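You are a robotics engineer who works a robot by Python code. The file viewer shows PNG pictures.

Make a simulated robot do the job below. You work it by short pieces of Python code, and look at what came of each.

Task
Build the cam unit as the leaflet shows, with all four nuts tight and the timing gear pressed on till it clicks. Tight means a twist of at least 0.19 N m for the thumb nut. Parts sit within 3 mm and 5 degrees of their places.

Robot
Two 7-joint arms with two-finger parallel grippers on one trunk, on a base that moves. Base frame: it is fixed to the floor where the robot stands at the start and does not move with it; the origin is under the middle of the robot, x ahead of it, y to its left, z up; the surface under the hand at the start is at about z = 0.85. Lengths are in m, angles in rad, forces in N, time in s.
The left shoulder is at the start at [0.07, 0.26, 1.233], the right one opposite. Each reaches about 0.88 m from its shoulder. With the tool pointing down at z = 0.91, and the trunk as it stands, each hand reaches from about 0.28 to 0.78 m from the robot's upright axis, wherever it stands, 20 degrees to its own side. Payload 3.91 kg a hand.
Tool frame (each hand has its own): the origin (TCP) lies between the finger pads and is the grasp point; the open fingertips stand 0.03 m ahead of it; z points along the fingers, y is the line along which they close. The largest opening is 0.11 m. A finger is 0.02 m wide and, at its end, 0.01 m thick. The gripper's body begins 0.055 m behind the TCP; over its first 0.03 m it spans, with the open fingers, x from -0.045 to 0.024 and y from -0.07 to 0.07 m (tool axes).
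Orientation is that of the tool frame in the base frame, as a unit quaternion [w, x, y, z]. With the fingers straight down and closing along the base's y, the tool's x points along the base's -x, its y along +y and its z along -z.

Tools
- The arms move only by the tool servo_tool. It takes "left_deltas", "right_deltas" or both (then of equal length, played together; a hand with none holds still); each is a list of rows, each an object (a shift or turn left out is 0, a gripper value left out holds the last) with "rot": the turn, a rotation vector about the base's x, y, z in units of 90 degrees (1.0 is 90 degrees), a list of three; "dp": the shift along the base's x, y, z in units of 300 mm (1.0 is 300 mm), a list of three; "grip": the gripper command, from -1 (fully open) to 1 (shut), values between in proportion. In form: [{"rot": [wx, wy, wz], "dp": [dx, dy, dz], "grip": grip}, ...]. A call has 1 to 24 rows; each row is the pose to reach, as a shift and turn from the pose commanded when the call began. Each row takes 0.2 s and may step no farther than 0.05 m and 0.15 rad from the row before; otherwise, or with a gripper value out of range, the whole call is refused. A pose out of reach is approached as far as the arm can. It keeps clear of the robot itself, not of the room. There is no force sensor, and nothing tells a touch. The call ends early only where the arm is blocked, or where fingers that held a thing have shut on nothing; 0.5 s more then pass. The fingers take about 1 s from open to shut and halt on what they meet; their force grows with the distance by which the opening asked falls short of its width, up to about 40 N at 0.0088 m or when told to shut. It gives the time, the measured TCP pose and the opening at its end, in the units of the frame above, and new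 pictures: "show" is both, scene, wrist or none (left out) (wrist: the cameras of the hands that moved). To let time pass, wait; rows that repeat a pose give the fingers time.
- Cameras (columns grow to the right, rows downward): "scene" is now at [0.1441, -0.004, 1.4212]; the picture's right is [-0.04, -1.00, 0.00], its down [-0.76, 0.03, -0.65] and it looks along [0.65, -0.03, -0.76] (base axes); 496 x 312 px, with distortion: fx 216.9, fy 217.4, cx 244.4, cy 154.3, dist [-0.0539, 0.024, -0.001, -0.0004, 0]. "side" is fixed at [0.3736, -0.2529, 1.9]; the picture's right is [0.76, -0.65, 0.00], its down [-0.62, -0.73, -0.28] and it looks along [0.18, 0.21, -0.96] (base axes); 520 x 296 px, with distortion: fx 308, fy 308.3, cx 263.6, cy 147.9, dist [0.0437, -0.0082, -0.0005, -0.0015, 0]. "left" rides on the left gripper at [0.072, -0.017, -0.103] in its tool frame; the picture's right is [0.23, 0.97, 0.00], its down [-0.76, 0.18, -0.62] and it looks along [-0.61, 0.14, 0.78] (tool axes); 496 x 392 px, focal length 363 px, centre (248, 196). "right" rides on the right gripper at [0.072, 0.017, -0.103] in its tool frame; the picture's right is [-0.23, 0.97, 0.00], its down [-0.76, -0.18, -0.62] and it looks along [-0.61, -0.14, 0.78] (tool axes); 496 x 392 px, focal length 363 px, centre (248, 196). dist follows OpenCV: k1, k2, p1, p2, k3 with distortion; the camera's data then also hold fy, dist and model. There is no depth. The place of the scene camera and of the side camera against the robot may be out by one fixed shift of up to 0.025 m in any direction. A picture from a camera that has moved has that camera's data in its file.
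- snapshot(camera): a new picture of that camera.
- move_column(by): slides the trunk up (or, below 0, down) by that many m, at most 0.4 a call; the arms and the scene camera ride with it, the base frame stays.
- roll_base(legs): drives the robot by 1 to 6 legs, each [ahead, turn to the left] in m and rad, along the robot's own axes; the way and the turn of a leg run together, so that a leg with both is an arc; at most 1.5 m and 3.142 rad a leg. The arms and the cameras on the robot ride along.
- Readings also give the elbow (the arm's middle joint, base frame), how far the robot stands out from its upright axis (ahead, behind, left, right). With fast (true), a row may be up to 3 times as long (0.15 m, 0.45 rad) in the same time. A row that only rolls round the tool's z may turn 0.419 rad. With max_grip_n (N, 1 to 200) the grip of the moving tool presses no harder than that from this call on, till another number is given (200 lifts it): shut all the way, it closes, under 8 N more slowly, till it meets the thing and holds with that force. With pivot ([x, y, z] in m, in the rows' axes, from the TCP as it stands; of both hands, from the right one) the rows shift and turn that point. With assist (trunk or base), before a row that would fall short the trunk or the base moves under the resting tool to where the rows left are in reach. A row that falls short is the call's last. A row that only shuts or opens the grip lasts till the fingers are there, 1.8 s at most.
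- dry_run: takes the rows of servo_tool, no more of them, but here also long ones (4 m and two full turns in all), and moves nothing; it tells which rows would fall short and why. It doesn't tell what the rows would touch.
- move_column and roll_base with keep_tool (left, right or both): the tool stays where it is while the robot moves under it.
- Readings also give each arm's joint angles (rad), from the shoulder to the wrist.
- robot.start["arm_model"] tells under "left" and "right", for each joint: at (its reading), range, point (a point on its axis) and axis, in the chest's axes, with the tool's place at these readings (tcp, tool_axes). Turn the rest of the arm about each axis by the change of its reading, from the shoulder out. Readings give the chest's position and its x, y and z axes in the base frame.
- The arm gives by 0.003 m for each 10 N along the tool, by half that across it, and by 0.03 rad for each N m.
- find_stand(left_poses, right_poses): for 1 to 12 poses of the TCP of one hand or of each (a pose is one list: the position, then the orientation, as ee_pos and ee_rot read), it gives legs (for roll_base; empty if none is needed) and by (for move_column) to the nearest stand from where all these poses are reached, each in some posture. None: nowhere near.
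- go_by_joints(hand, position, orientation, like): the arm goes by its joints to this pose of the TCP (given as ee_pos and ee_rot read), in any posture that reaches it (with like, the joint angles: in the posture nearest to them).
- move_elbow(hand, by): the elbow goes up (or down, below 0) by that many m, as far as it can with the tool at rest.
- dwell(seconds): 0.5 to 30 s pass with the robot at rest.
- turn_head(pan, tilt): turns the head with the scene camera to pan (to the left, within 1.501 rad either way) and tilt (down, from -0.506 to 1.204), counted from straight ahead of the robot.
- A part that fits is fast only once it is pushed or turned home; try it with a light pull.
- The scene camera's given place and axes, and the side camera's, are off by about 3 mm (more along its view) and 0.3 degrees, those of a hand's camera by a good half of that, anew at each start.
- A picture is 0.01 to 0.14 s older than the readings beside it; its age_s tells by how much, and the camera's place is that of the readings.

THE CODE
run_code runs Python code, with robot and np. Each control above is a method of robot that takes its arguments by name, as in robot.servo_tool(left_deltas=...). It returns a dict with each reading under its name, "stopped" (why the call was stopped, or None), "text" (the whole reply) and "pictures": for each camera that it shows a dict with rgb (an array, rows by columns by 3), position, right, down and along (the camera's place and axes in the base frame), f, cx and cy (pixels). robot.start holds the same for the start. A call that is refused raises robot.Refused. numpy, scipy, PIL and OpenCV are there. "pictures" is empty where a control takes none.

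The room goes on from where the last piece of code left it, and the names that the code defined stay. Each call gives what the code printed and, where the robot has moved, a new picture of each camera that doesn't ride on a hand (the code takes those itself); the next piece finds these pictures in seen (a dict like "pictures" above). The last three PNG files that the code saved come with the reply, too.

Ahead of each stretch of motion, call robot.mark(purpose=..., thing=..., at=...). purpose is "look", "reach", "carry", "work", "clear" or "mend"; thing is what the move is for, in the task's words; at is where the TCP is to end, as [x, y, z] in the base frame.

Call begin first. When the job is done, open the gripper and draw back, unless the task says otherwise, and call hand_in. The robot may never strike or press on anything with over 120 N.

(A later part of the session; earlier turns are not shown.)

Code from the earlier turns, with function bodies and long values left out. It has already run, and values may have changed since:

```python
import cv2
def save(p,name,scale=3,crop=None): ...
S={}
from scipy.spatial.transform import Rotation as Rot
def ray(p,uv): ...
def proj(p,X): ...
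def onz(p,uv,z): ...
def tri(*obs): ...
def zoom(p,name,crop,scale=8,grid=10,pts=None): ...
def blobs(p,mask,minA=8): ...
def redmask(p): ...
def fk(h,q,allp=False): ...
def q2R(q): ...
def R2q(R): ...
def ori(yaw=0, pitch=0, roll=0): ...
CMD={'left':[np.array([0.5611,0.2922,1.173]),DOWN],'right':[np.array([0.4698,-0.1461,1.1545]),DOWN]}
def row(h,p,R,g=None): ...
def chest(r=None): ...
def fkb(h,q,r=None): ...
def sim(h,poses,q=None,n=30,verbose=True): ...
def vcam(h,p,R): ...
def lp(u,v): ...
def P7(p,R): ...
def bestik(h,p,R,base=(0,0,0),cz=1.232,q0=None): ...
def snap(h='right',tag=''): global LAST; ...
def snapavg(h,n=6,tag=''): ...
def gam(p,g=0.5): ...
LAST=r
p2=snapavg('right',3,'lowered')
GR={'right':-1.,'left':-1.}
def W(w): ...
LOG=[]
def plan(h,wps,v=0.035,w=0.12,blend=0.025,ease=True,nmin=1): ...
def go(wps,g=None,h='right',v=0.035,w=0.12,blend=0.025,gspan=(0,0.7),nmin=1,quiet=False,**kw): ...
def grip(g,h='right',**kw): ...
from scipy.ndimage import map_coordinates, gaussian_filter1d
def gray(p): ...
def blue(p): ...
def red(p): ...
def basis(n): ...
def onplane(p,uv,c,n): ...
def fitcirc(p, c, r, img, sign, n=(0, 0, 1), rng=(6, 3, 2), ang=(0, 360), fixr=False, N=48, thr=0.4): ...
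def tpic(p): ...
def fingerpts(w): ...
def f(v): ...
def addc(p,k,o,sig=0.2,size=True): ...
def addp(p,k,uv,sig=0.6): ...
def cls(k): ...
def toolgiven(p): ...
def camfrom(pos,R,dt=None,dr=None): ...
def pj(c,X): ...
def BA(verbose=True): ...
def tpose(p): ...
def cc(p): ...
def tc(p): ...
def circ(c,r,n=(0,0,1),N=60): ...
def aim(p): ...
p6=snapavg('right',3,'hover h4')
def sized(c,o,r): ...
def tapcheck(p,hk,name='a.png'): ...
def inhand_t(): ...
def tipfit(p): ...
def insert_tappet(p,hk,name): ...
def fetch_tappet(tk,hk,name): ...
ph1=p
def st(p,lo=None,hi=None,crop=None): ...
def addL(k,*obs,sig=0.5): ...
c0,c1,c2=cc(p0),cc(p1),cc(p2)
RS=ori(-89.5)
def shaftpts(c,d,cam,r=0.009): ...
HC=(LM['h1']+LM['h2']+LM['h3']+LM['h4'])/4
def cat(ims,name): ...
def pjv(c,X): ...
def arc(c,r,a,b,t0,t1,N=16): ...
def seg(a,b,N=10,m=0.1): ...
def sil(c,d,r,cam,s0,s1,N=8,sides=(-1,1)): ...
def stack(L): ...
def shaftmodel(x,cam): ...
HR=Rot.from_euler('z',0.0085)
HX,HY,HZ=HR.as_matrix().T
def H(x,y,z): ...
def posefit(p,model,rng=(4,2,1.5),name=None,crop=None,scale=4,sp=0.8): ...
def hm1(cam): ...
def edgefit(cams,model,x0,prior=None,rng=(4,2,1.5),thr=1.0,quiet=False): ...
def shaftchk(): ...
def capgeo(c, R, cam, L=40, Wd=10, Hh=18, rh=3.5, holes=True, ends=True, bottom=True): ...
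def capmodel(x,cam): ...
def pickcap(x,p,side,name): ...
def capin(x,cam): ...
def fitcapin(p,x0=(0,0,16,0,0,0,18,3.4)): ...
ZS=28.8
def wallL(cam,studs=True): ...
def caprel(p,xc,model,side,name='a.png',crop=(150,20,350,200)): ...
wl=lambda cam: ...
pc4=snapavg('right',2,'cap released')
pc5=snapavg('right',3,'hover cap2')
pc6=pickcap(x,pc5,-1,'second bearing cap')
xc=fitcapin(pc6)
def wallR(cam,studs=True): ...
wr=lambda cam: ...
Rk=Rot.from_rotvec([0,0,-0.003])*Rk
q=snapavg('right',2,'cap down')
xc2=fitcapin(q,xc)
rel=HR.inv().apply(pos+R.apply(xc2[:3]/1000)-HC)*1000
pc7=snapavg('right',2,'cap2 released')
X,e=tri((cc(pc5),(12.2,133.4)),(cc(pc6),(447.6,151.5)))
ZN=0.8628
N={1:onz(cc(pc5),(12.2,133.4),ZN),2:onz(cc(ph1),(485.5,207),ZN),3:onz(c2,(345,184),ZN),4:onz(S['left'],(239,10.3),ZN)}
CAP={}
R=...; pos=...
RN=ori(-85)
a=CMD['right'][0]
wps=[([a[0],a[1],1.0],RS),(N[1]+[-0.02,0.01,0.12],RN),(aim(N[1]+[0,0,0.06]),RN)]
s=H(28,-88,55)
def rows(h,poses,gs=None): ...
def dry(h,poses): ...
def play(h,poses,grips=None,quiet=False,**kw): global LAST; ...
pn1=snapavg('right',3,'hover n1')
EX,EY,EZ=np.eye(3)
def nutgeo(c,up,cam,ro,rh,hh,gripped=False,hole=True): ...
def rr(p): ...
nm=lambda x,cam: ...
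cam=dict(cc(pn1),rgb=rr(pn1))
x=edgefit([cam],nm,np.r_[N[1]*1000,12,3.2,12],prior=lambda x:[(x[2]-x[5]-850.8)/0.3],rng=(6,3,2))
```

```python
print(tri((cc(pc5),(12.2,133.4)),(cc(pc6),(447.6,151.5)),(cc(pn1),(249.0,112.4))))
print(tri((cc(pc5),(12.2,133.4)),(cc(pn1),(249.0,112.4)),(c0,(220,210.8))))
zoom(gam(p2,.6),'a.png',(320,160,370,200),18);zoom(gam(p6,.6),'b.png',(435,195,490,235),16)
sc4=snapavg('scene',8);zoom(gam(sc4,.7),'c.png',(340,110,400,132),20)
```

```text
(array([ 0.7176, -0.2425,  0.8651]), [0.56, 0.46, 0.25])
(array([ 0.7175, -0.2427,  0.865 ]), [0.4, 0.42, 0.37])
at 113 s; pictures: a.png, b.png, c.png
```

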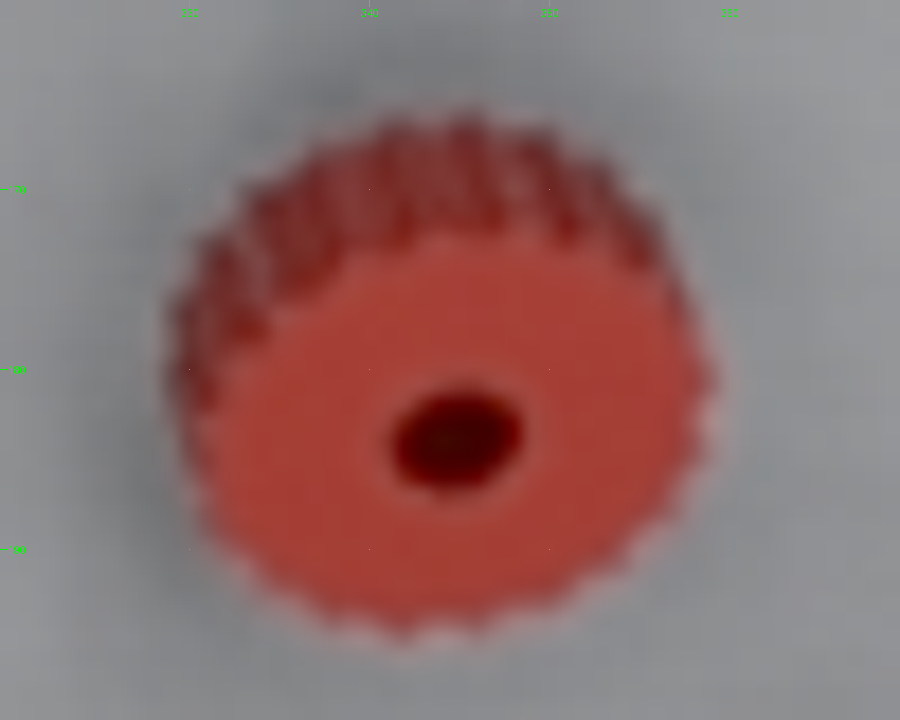

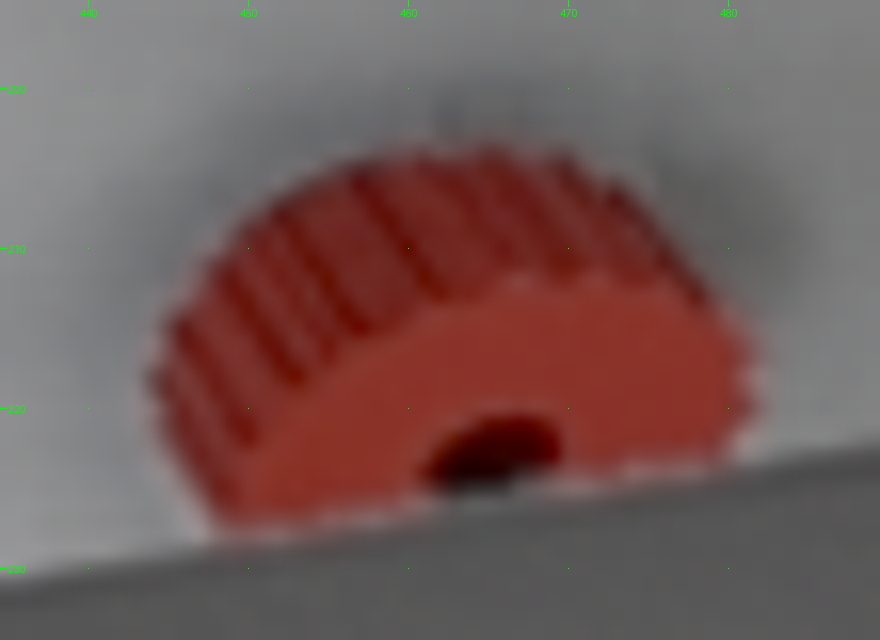

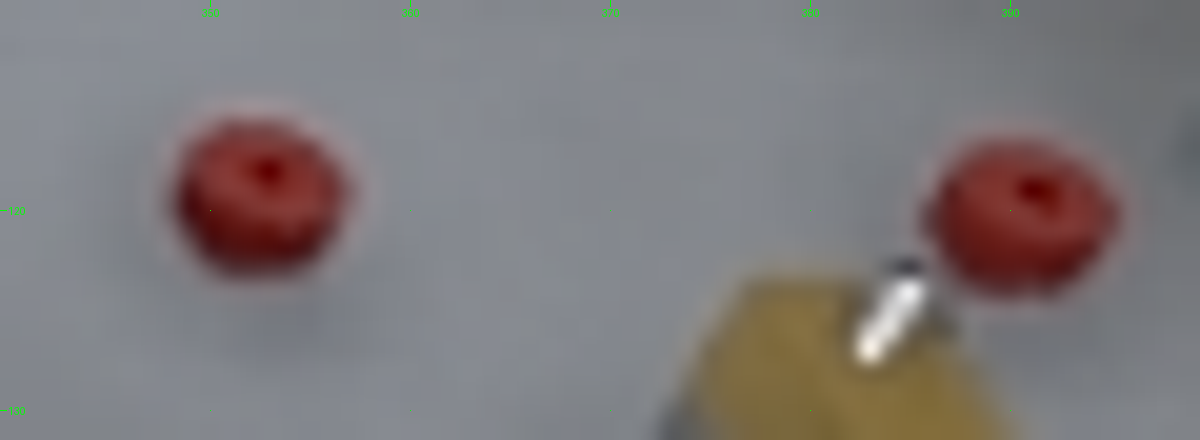

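```python
ZN=0.8649
def findnut(p,c0_):
    cam=dict(cc(p),rgb=rr(p))
    x=edgefit([cam],nm,np.r_[c0_[0]*1000,c0_[1]*1000,ZN*1000,12.05,3.1,9.4],prior=lambda x:[(x[2]-ZN*1000)/0.01,(x[3]-12.05)/.3,(x[4]-3.1)/.2,(x[5]-9.4)/.5],rng=(8,4,2))
    return x[:3]/1000
def nutin(p,x0=(0,0,19),fix=(12.05,3.1,9.4),sig=0.01,hole=True,quiet=False):
    cam=dict(tc(p),rgb=rr(p));m=lambda x,cam:nutgeo(x[:3]/1000,-EZ,cam,*(x[3:6]/1000),hole=hole)
    return edgefit([cam],m,np.r_[x0[:3],fix],prior=lambda x:(x[3:]-fix)/sig,rng=(5,3,2),quiet=quiet)
n=findnut(pn1,[0.7175,-0.2426]);tg=aim(n+[0,0,0.019])
go([(tg+[0,0,0.02],RN),(tg,RN)],v=0.018)
pn2=snapavg('right',2,'at n1');xi=nutin(pn2);findnut(pn2,n)
assert np.abs(xi[:2]).max()<2.5
dd=RN.apply([xi[0],xi[1],0])/1000*0.6
a=CMD['right'][0]+(dd if abs(xi[0])>0.7 else 0)
play('right',[(a,RN),(a,RN)],[W(0.033),1],max_grip_n=200)
assert 0.021<LAST['right_width']<0.027
RT=ori(-52)
s=H(28,-88,ZS)
robot.mark(purpose='carry',thing='first thumb nut',at=(s+[0,0,0.033]).tolist())
go([(a+[0,0,0.05],RN),([0.66,-0.18,1.01],ori(-68)),(aim(s+[0,0,0.033+0.025]),RT)],v=0.028,blend=0.035)
pn3=snapavg('right',3,'nut hover');xi=nutin(pn3);save(gam(pn3,.7),'r.png',2)
```

```text
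edgefit n 223 med 0.3 x [ 717.8  -242.47  864.9    12.05    3.11    9.37]
t 113.9 cmd [ 0.7185 -0.2429  0.8844] err mm [-1.6 -1.2  1.1] mrad [ 3.  3. -1.] w 0.0393 q [1.986, 0.595, -2.487, 1.054, -1.136, 0.623, -2.779] elb [0.4717, -0.2214, 1.2039] cz 1.0923
edgefit n 218 med 0.45 x [ 1.66  1.37 18.92 12.05  3.1   9.4 ]
edgefit n 219 med 0.45 x [ 718.12 -242.01  864.9    12.14    3.17    9.34]
t 114.6 cmd [ 0.7192 -0.2418  0.8844] err mm [-0.9  0.   0.4] mrad [ 3.  3. -1.] w 0.0237 q [1.983, 0.588, -2.485, 1.049, -1.134, 0.625, -2.775] elb [0.476, -0.2197, 1.2006] cz 1.0923
t 117.0 cmd [ 0.6045 -0.1259  1.0103] err mm [0.7 1.  1.8] mrad [ 2.  4. -1.] w 0.0238 q [2.386, 0.688, -2.3, 1.768, -1.307, 0.56, -2.864] elb [0.392, -0.2501, 1.3021] cz 1.0924
edgefit n 207 med 0.59 x [-1.35 -0.3  19.98 12.05  3.1   9.4 ]
at 117 s; pictures: scene, side, r.png
```

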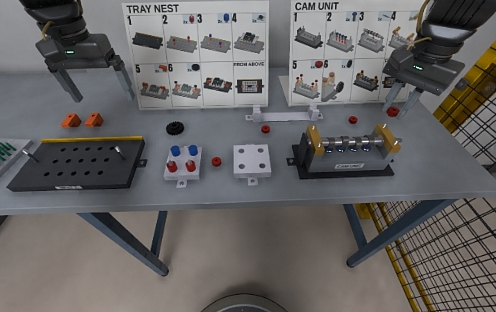

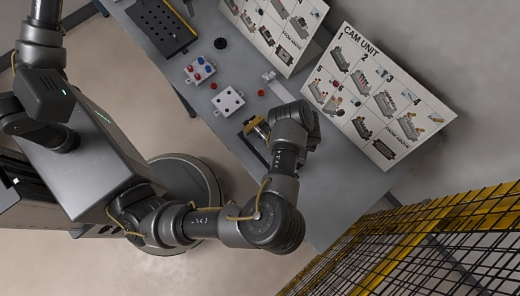

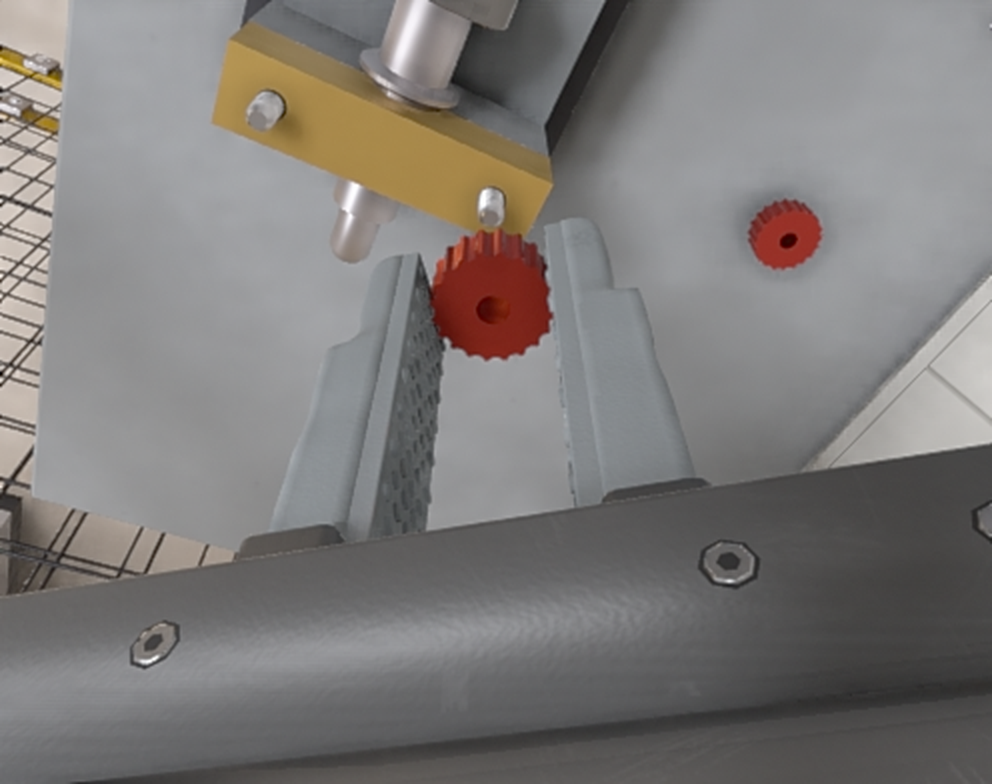

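```python
NT=20
def nutgeo2(c,ex,ey,up,cam,ph,r0,a1,a2,rh,hh,hole=True):
    v=cam['position']-c;t0=np.arctan2(v@ey,v@ex)
    def ring(c,th):
        u=NT*(th-ph);r=r0+a1*np.cos(u)+a2*np.cos(2*u)
        D=np.outer(np.cos(th),ex)+np.outer(np.sin(th),ey);T=np.outer(-np.sin(th),ex)+np.outer(np.cos(th),ey)
        return c+r[:,None]*D,T
    L=[ring(c,t0+np.radians(np.r_[np.linspace(-60,60,60),np.linspace(95,265,130)])),ring(c-up*hh,t0+np.radians(np.linspace(-35,35,50)))]
    if hole: L.append(arc(c,rh,ex,ey,0,354,60))
    return stack(L)
NP=np.array([11.8,0.4,0.1,3.1,9.4])
def nmt(x,cam,hole=True): return nutgeo2(x[:3]/1000,EX,EY,-EZ,cam,np.radians(x[3]),*(x[4:9]/1000),hole=hole)
def nutphase(cam,c,r=None):
    th=np.radians(np.linspace(117,243,252,endpoint=False));img=cam['rgb'][...,0];z=0
    for r in (0.0116,0.0119,0.0122):
        uv=pjv(cam,c+r*(np.outer(np.cos(th),EX)+np.outer(np.sin(th),EY)));s=map_coordinates(img,[uv[:,1],uv[:,0]],order=1);z+=((s-s.mean())*np.exp(1j*NT*th)).sum()
    return np.degrees(np.angle(z))/NT
def nutin(p,z0=19.5,sz=3,sig=0.005,name=None,quiet=False):
    cam=dict(tc(p),rgb=rr(p))
    x=edgefit([cam],lambda x,cam:nutgeo(x[:3]/1000,-EZ,cam,0.0119,0.0031,0.0094),[0,0,z0],prior=lambda x:[(x[2]-z0)/0.05],rng=(7,3,2),quiet=True)
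    ph=nutphase(cam,x/1000)
    x=edgefit([cam],nmt,np.r_[x,ph,NP],prior=lambda x:np.r_[(x[2]-z0)/sz,(x[4:]-NP)/sig],rng=(2.5,1.5,1.2),quiet=quiet)
    if name: zoom(gam(p,.6),name,(200,100,295,195),9,pts=pjv(cam,nmt(x,cam)[0]))
    return x
for p in (pn1,pn2):
    z0=(tpose(p)[0][2]-ZN)*1000
    if p is pn2: x=nutin(p,z0,0.01,1,'a.png')
NP=x[4:].copy()
xi=nutin(pn3,name='b.png')
def capref(side,sx,studs=(1,1)):
    v=CAP[side];c=H(v[0],side*88+v[1],v[2]);R=HR*Rot.from_euler('z',v[3],degrees=True)
    def model(cam):
        P=lambda x,y,z:c+R.apply(np.array([x,y,z])/1000);sy=np.sign((cam['position']-c)@HY)
        L=[seg(P(-sx*40,sy*10,0),P(sx*12,sy*10,0),14),seg(P(-sx*40,-sy*10,0),P(sx*8,-sy*10,0),14),seg(P(-sx*40,-10,0),P(-sx*40,10,0),10),seg(P(-sx*40,sy*10,-18),P(-sx*14,sy*10,-18),8),seg(P(sx*40,sy*10,-18),P(sx*15,sy*10,-18),8),seg(P(sx*40,sy*10,-18),P(sx*40,sy*10,-4),6)]
        if studs[0]: L.append(arc(H(-sx*28,side*88,ZS),0.0021,HX,HY,0,340,18))
        if studs[1]: L+=[arc(H(sx*28,side*88,ZS),0.0021,HX,HY,0,340,18),seg(P(sx*40,-10,0),P(sx*40,10,0),10)]
        return stack(L)
    return model
def nutrel(p,xi,side,sx,studs=(1,0),name='c.png',crop=(60,0,340,190)):
    pos,R=posefit(p,capref(side,sx,studs),rng=(4,2,1.2),name=name,crop=crop,scale=5)
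    e=pos+R.apply((xi[:3]+[0,0,14])/1000)-H(sx*28,side*88,ZS)
    print('nut bottom rel stud top',(e*1000).round(2),'tool-cmd',((pos-p['cmd'][0])*1000).round(2));return e,pos-p['cmd'][0]
e,off=nutrel(pn3,xi,-1,1,(1,1))
```

```text
edgefit n 306 med 0.1 x [ 0.98  1.24 20.04  1.78 12.    0.4   0.05  3.17  9.96]
edgefit n 301 med 0.2 x [-1.38 -0.15 20.13  1.67 12.    0.4   0.05  3.17  9.96]
edgefit n 105 med 0.11 x [-0.    0.4  -0.07 -0.03 -0.   -0.  ]
nut bottom rel stud top [ 0.83 -0.66 24.74] tool-cmd [-0.52  0.9   0.4 ]
at 117 s; pictures: a.png, b.png, c.png
```

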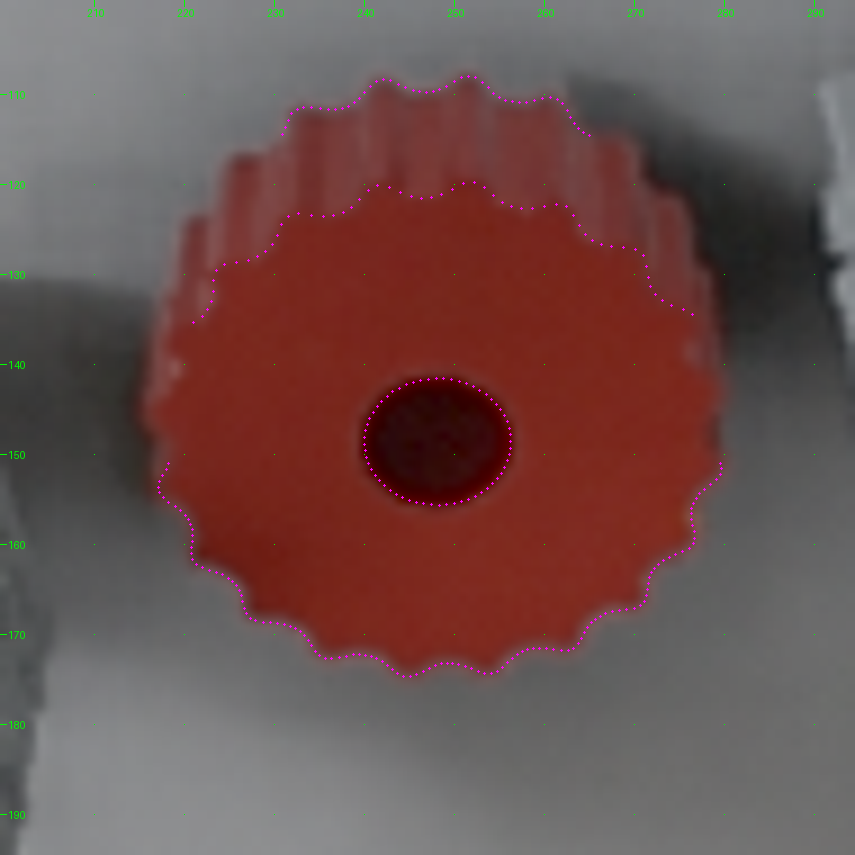

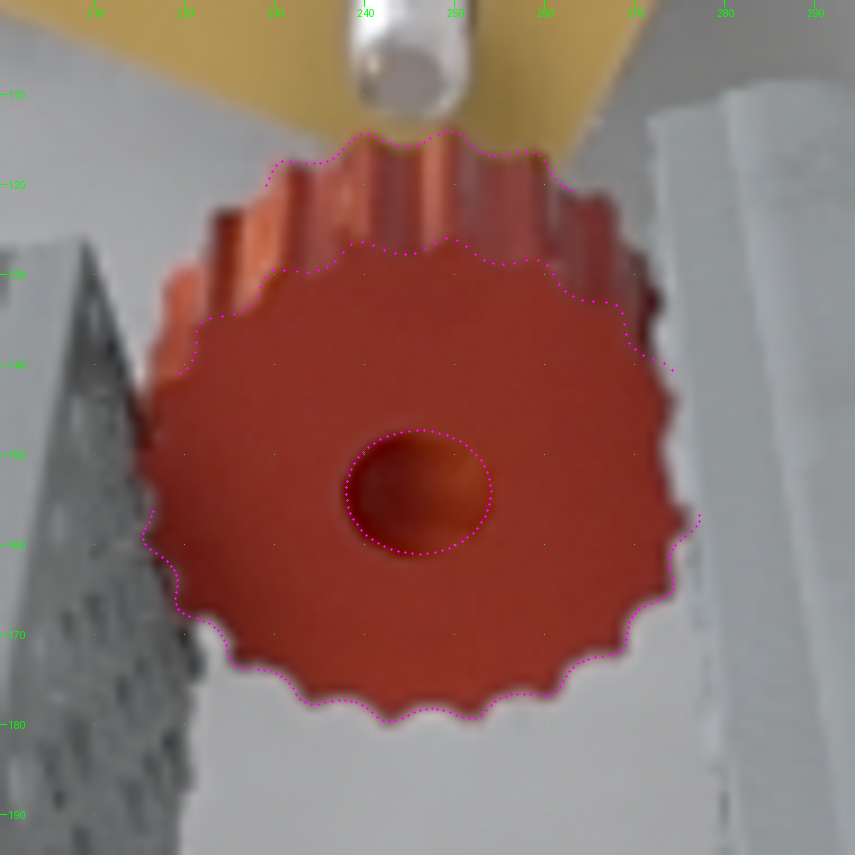

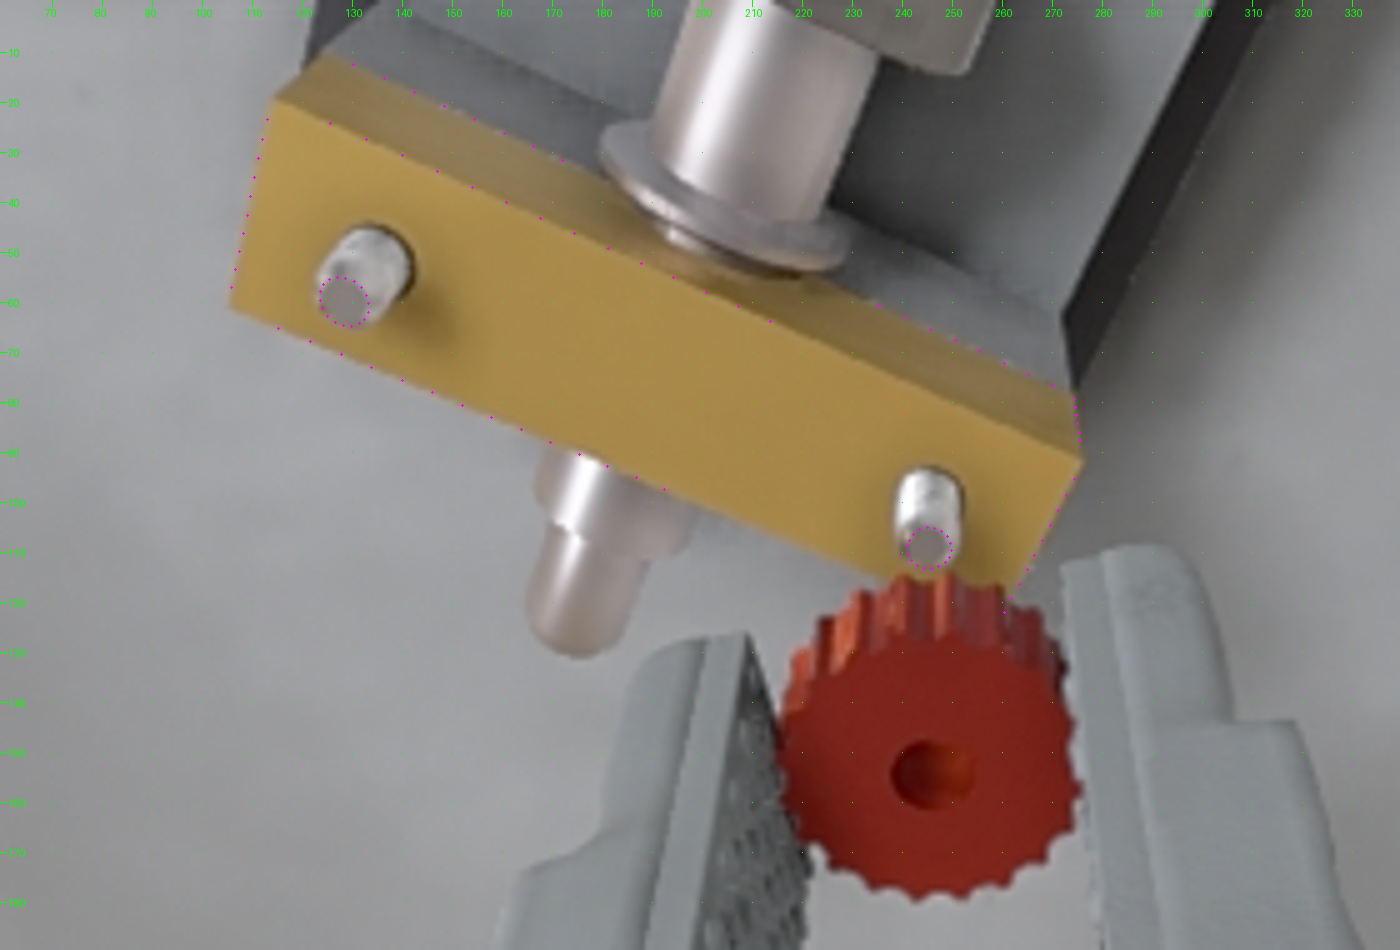

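```python
xi[:3]=[-1.25,-0.05,19.9]
def tcp_for(s,R,xi,h): # TCP so that the nut's bottom is h above point s
    return s+[0,0,h]-R.apply((xi[:3]+[0,0,14])/1000)
OFF=np.array([-0.0005,0.0003,0.0])
go([(tcp_for(s,RT,xi,0.002)-OFF,RT)],v=0.01)
q=snapavg('right',2,'nut low');e,off=nutrel(q,xi,-1,1)
```

```text
t 118.1 cmd [ 0.6036 -0.1248  0.9877] err mm [-0.3  0.7 -0.4] mrad [ 3.  5. -4.] w 0.0238 q [2.344, 0.707, -2.295, 1.803, -1.278, 0.511, -2.829] elb [0.3999, -0.2514, 1.2865] cz 1.0925
edgefit n 83 med 0.11 x [-0.35 -0.28 -0.36 -0.01 -0.05 -0.12]
nut bottom rel stud top [-0.97  0.09  1.33] tool-cmd [-1.23  0.29 -0.67]
at 118 s; pictures: scene, side, c.png
```

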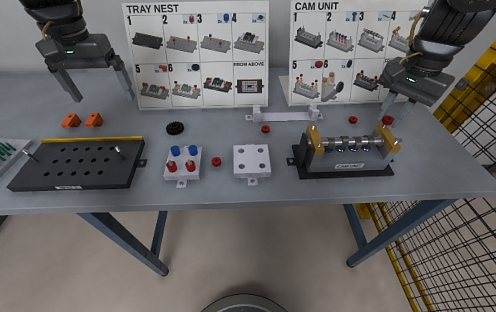

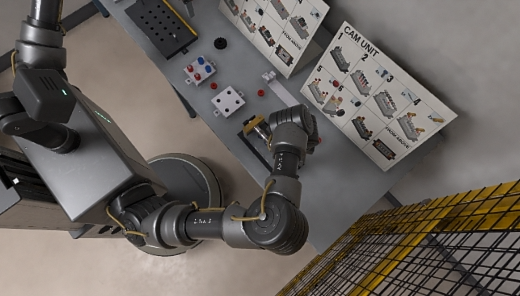

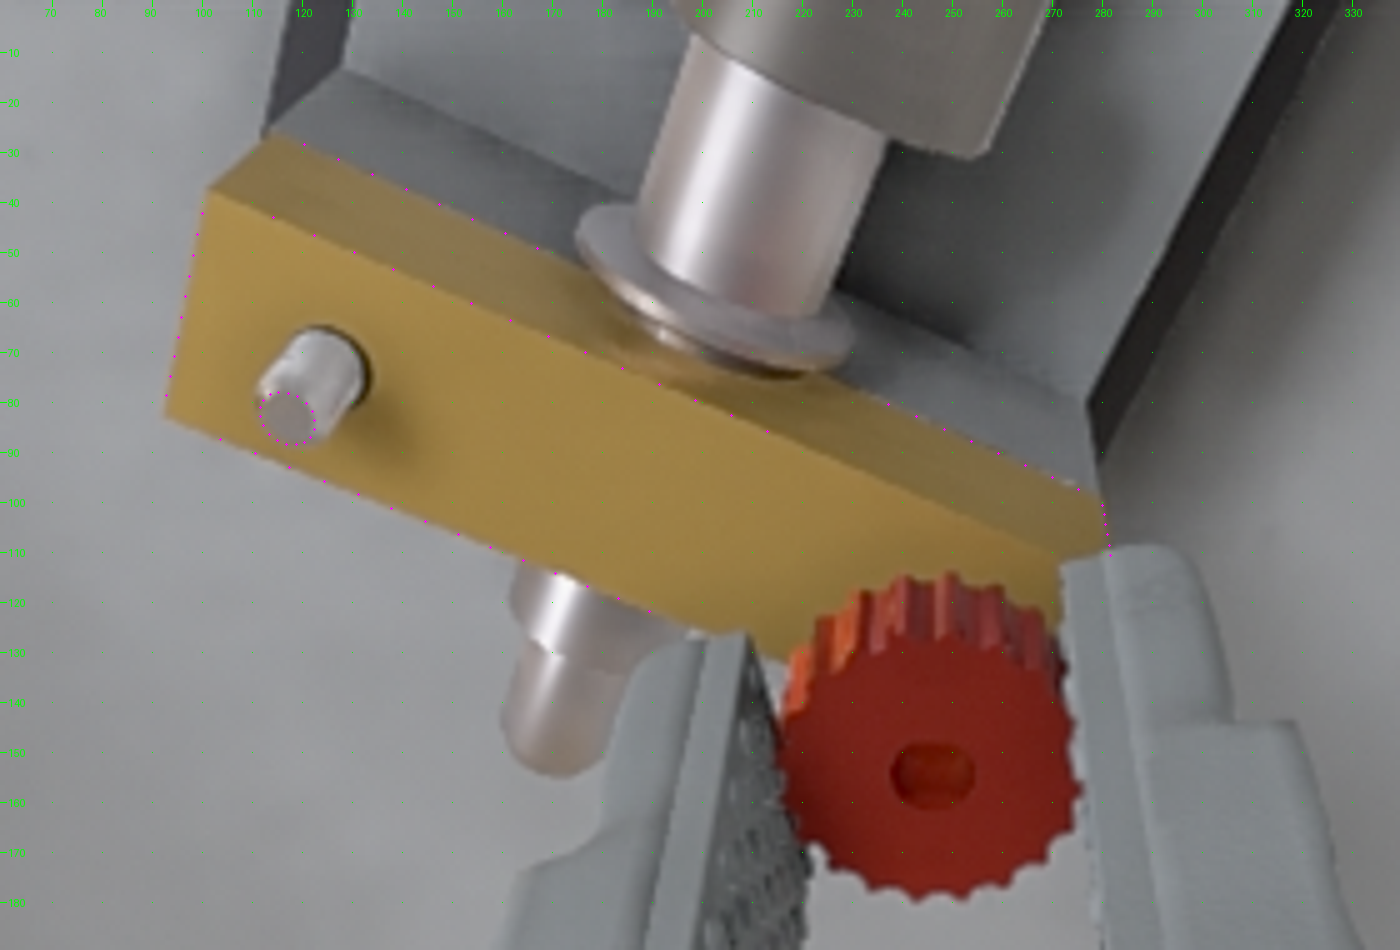

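```python
a=CMD['right'][0].copy();d=-0.55*np.array([e[0],e[1],0])
robot.mark(purpose='work',thing='first thumb nut',at=(s+[0,0,0.024]).tolist())
play('right',[(a+d*f+[0,0,z],RT) for f,z in((0.6,-0.0004),(1,-0.001),(1,-0.002),(1,-0.0035),(1,-0.005))])
q=snapavg('right',2,'nut on');x2=nutin(q);e,off=nutrel(q,xi,-1,1)
sc4=snapavg('scene',8);zoom(gam(sc4,.7),'a.png',(360,105,410,160),16)
```

```text
t 119.4 cmd [ 0.6041 -0.1249  0.9827] err mm [0.5 0.1 0.4] mrad [ 1.  6. -4.] w 0.0238 q [2.332, 0.705, -2.295, 1.801, -1.272, 0.503, -2.826] elb [0.4014, -0.2537, 1.2908] cz 1.0925
edgefit n 302 med 0.2 x [-1.44 -0.15 20.17  1.6  12.    0.4   0.05  3.17  9.96]
edgefit n 83 med 0.1 x [-0.22  0.3  -0.61  0.14  0.08  0.15]
nut bottom rel stud top [ 0.37  0.14 -3.51] tool-cmd [-0.5   0.48 -0.51]
at 119 s; pictures: scene, side, c.png, a.png
```

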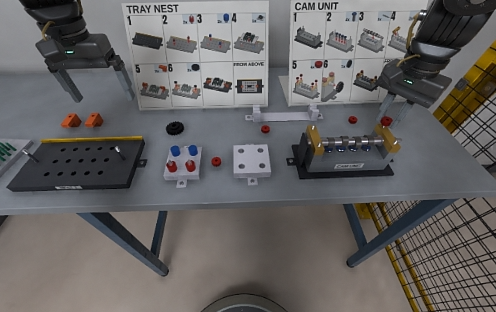

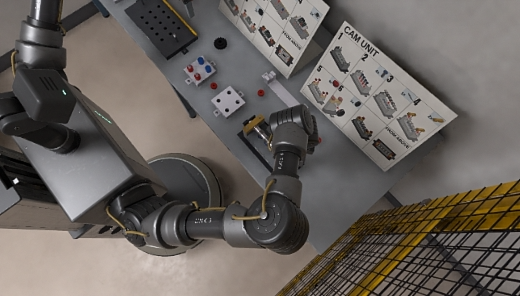

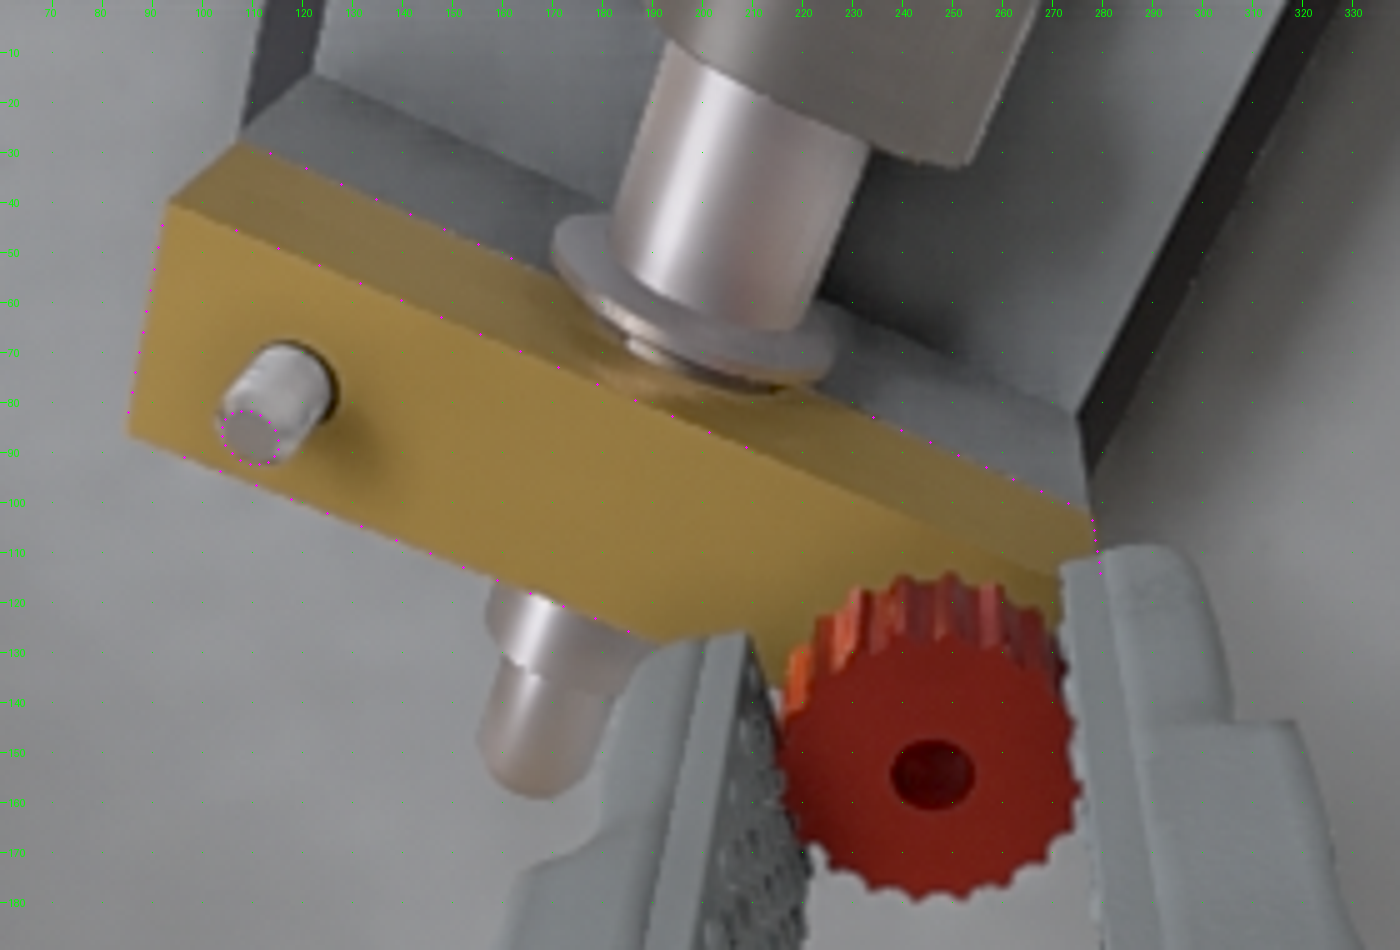

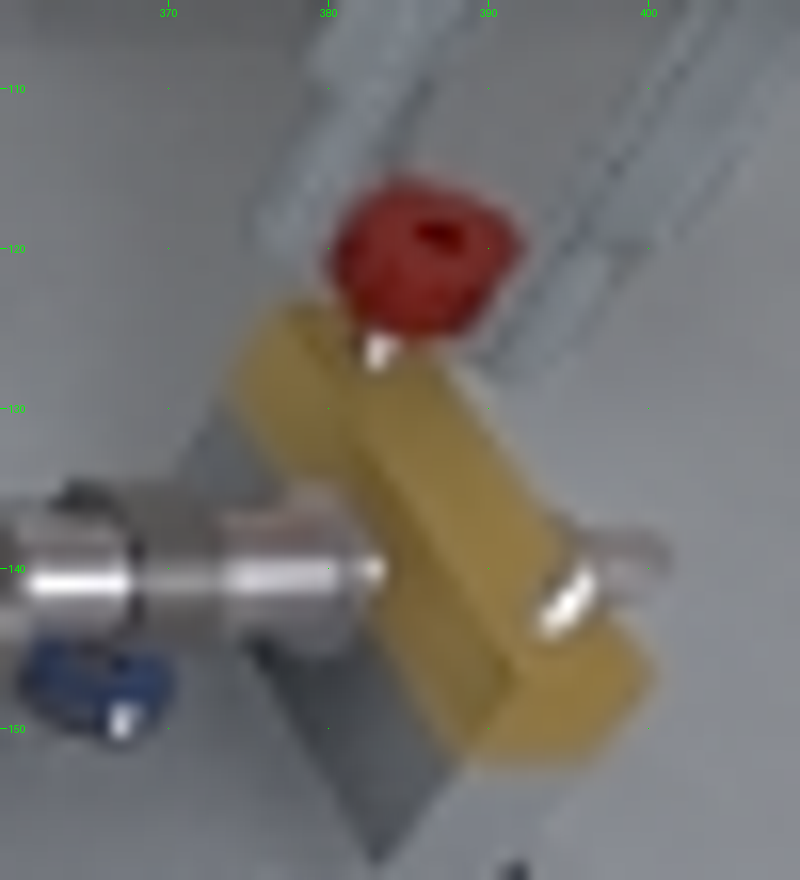

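```python
a=CMD['right'][0].copy()
play('right',[(a+[-0.0001,0,z],RT) for z in (-0.0015,-0.003)])
q=snapavg('right',2,'nut on');x2=nutin(q);e,off=nutrel(q,xi,-1,1,name=None)
```

```text
t 120.2 cmd [ 0.604  -0.1249  0.9797] err mm [-0.1  0.1 -1. ] mrad [ 4.  7. -4.] w 0.0236 q [2.327, 0.712, -2.295, 1.808, -1.267, 0.496, -2.822] elb [0.4038, -0.2534, 1.2849] cz 1.0924
edgefit n 304 med 0.2 x [-1.53 -0.14 20.34  1.9  12.    0.4   0.05  3.17  9.96]
edgefit n 82 med 0.12 x [-0.37  0.05 -0.11  0.   -0.01 -0.01]
nut bottom rel stud top [-0.06 -0.02 -6.75] tool-cmd [-0.83  0.24 -0.74]
at 120 s; pictures: scene, side
```

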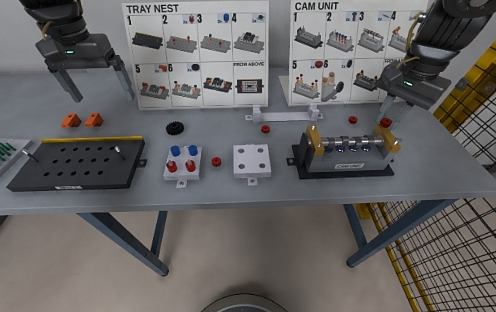

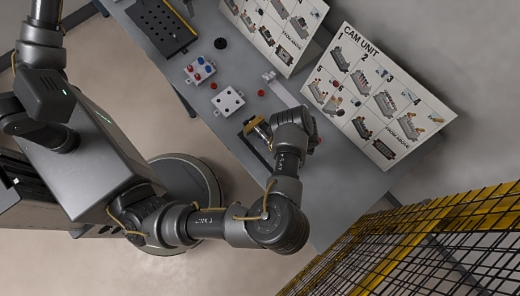

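```python
a=CMD['right'][0].copy()
play('right',[(a+[0,0,z],RT) for z in (-0.0015,-0.003)])
q=snapavg('right',2,'nut on');x2=nutin(q);e,off=nutrel(q,xi,-1,1,name=None)
sc4=snapavg('scene',8);zoom(gam(sc4,.7),'a.png',(360,105,410,160),16)
```

```text
t 120.8 cmd [ 0.604  -0.1249  0.9767] err mm [-0.1  0.2  2. ] mrad [ 3.  5. -4.] w 0.0238 q [2.325, 0.712, -2.295, 1.806, -1.267, 0.494, -2.824] elb [0.4015, -0.2546, 1.2861] cz 1.0926
edgefit n 305 med 0.2 x [-1.6  -0.15 20.43  2.09 12.    0.4   0.05  3.17  9.96]
edgefit n 80 med 0.11 x [-0.48 -0.16  0.94  0.03  0.04  0.06]
nut bottom rel stud top [-0.15 -0.18 -7.1 ] tool-cmd [-0.96  0.08  1.9 ]
at 121 s; pictures: scene, side, a.png
```

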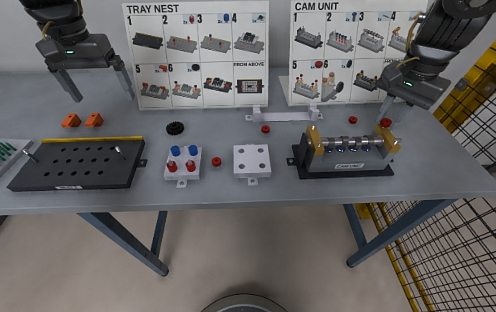

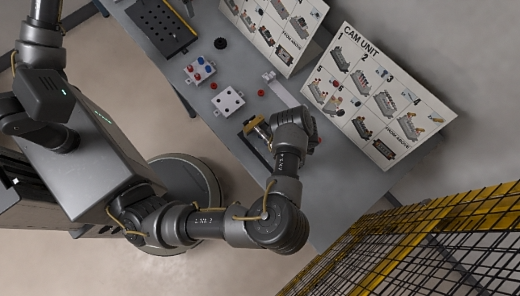

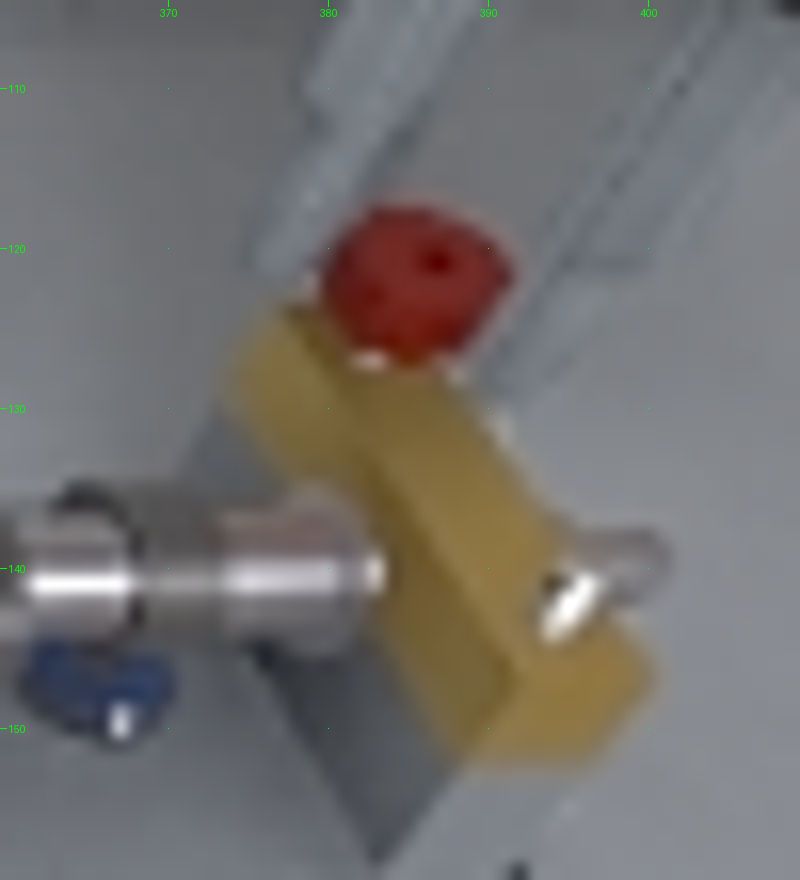

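```python
YAW=-52
def turn(s,xi,dyaw,dz=0,step=15,quiet=False):
    global YAW
    n=int(np.ceil(abs(dyaw)/step))+1;w=np.ones(n)
    if n>2: w[0]=w[-1]=0.5
    F=np.cumsum(w)/w.sum();z0=CMD['right'][0][2];ps=[]
    for f in F:
        R=ori(YAW+dyaw*f);p=tcp_for(s,R,xi,0)-OFF;p[2]=z0+dz*f;ps.append((p,R))
    play('right',ps,quiet=quiet);YAW+=dyaw
def capall(side,sx):
    v=CAP[side];c=H(v[0],side*88+v[1],v[2]);R=HR*Rot.from_euler('z',v[3],degrees=True)
    P=lambda x,y,z:c+R.apply(np.array([x,y,z])/1000)
    return P
def posecap(p,side,name=None):
    P=capall(side,1);pos,R=tpose(p);cam=camfrom(pos,R);sy=np.sign((cam['position']-P(0,0,0))@HY)
    L=[seg(P(-40,10,0),P(40,10,0),40,0.02),seg(P(-40,-10,0),P(40,-10,0),40,0.02),seg(P(-40,-10,0),P(-40,10,0),12),seg(P(40,-10,0),P(40,10,0),12)]
    if abs((cam['position']-P(0,0,0))@HY)>0.03: L+=[seg(P(-40,sy*10,-18),P(-14,sy*10,-18),10),seg(P(40,sy*10,-18),P(14,sy*10,-18),10)]
    X,T=stack(L);uv=pjv(cam,X)
    occ=np.array([[180,120],[212,118],[225,104],[270,102],[305,102],[325,140],[355,250],[110,285],[160,165]],np.float32)
    ok=np.array([cv2.pointPolygonTest(occ,(float(u),float(v)),False)<0 and 3<u<492 and 3<v<295-u*0.16 for u,v in uv])
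    return posefit(p,lambda c:(X[ok],T[ok]),rng=(4,2,1.2),name=name,crop=(0,0,496,290),scale=2)
def nutstate(side,sx,name='c.png'):
    q=snapavg('right',2,'nut turn');x=nutin(q,quiet=True);pos,R=posecap(q,side,name)
    e=(pos+R.apply((x[:3]+[0,0,14])/1000)-H(sx*28,side*88,ZS))*1000
    lag=(toolgiven(q)[1]*q['cmd'][1].inv()).as_rotvec()[2]*1000
    print(' yaw',YAW,'in hand',x[:4].round(2),'bottom',e.round(2),'tool-cmd',((pos-q['cmd'][0])*1000).round(2),'lag mrad',round(lag,1))
    return x,e,lag,(pos-q['cmd'][0])*1000
OFF=np.array([-0.0007,0.0003,0.0]);xi[:3]=[-1.35,-0.05,20]
nutstate(-1,1,None)
robot.mark(purpose='work',thing='first thumb nut',at=(s+[0,0,0.023]).tolist())
try:
    turn(s,xi,-81,-0.0002)
except robot.Refused as ex:
    print(ex);turn(s,xi,-81,-0.0002,step=8)
r=nutstate(-1,1)
```

```text
edgefit n 85 med 0.1 x [-0.59 -0.33  0.57  0.01 -0.01 -0.13]
 yaw -52 in hand [-1.6  -0.15 20.44  2.06] bottom [-0.12 -0.69 -8.01] tool-cmd [-1.07 -0.09  1.54] lag mrad -1.0
t 122.6 cmd [ 0.6055 -0.1249  0.9765] err mm [ 0.4 -0.4  2.8] mrad [ 3. -3.  5.] w 0.0238 q [2.299, 0.726, -2.248, 1.801, -1.302, 0.475, -1.428] elb [0.4045, -0.2587, 1.2778] cz 1.0939
edgefit n 13 med 0.3 x [-0.69 -0.06  0.28  0.01  0.02  0.  ]
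 yaw -133 in hand [-1.04  0.05 19.38  2.16] bottom [ 0.03  0.06 -7.04] tool-cmd [-1.06  0.07  1.65] lag mrad 7.8
at 123 s; pictures: scene, side, c.png
```

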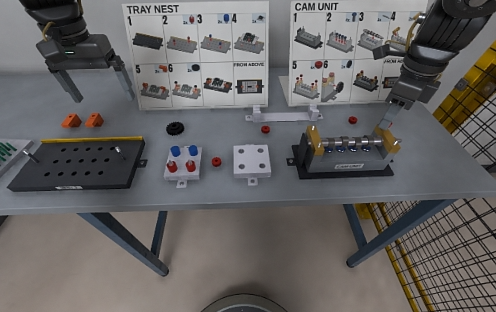

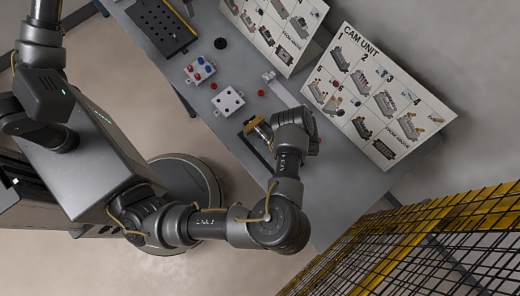

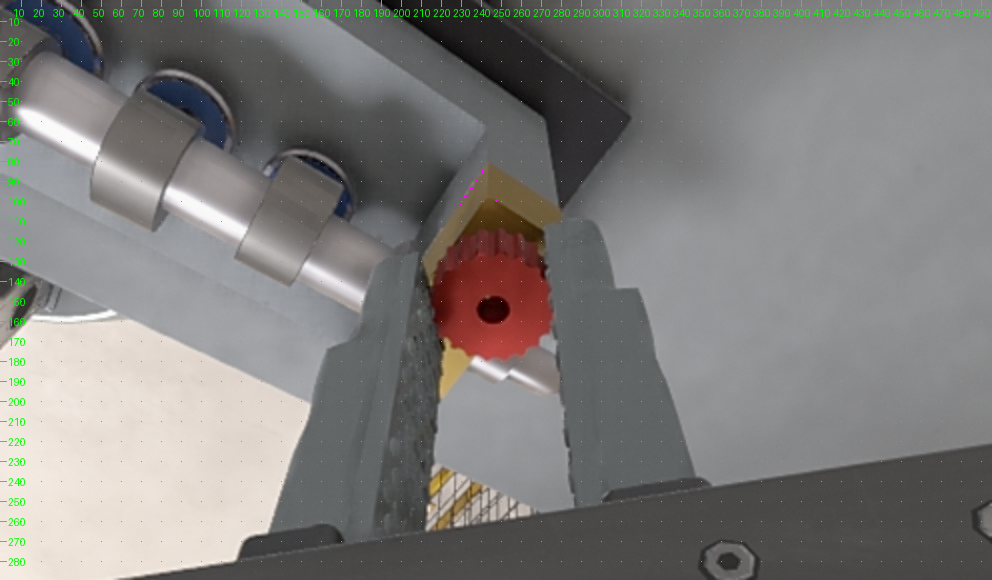

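```python
turn(s,xi,-117,-0.0005);r=nutstate(-1,1,'b.png')
if abs(r[0][3]-2.1)<1.5:
    turn(s,xi,-117,-0.0005);r=nutstate(-1,1)
sc4=snapavg('scene',8);zoom(gam(sc4,.7),'a.png',(360,105,410,160),16)
```

```text
t 124.8 cmd [ 0.6049 -0.1271  0.976 ] err mm [-0.6  0.   2.4] mrad [-2. -3.  4.] w 0.0238 q [2.283, 0.738, -2.215, 1.799, -1.333, 0.461, 0.607] elb [0.4042, -0.2599, 1.2712] cz 1.0921
edgefit n 72 med 0.11 x [-0.82  0.92  0.46 -0.11  0.13 -0.22]
 yaw -250 in hand [-0.74  0.16 18.8   2.  ] bottom [-0.27 -0.14 -7.12] tool-cmd [-1.13  0.9   1.49] lag mrad 6.8
t 127.0 cmd [ 0.6032 -0.1256  0.9755] err mm [0.9 0.  2.1] mrad [-2. -4. -2.] w 0.0238 q [2.29, 0.737, -2.225, 1.812, -1.321, 0.461, 2.667] elb [0.4014, -0.2619, 1.2751] cz 1.0924
edgefit n 48 med 0.1 x [-0.    0.03 -0.02  0.   -0.    0.01]
 yaw -367 in hand [-1.61 -0.13 20.31  2.23] bottom [ 0.83 -0.49 -9.43] tool-cmd [-0.22  0.03  1.17] lag mrad -0.5
at 127 s; pictures: scene, side, b.png, c.png, a.png
```

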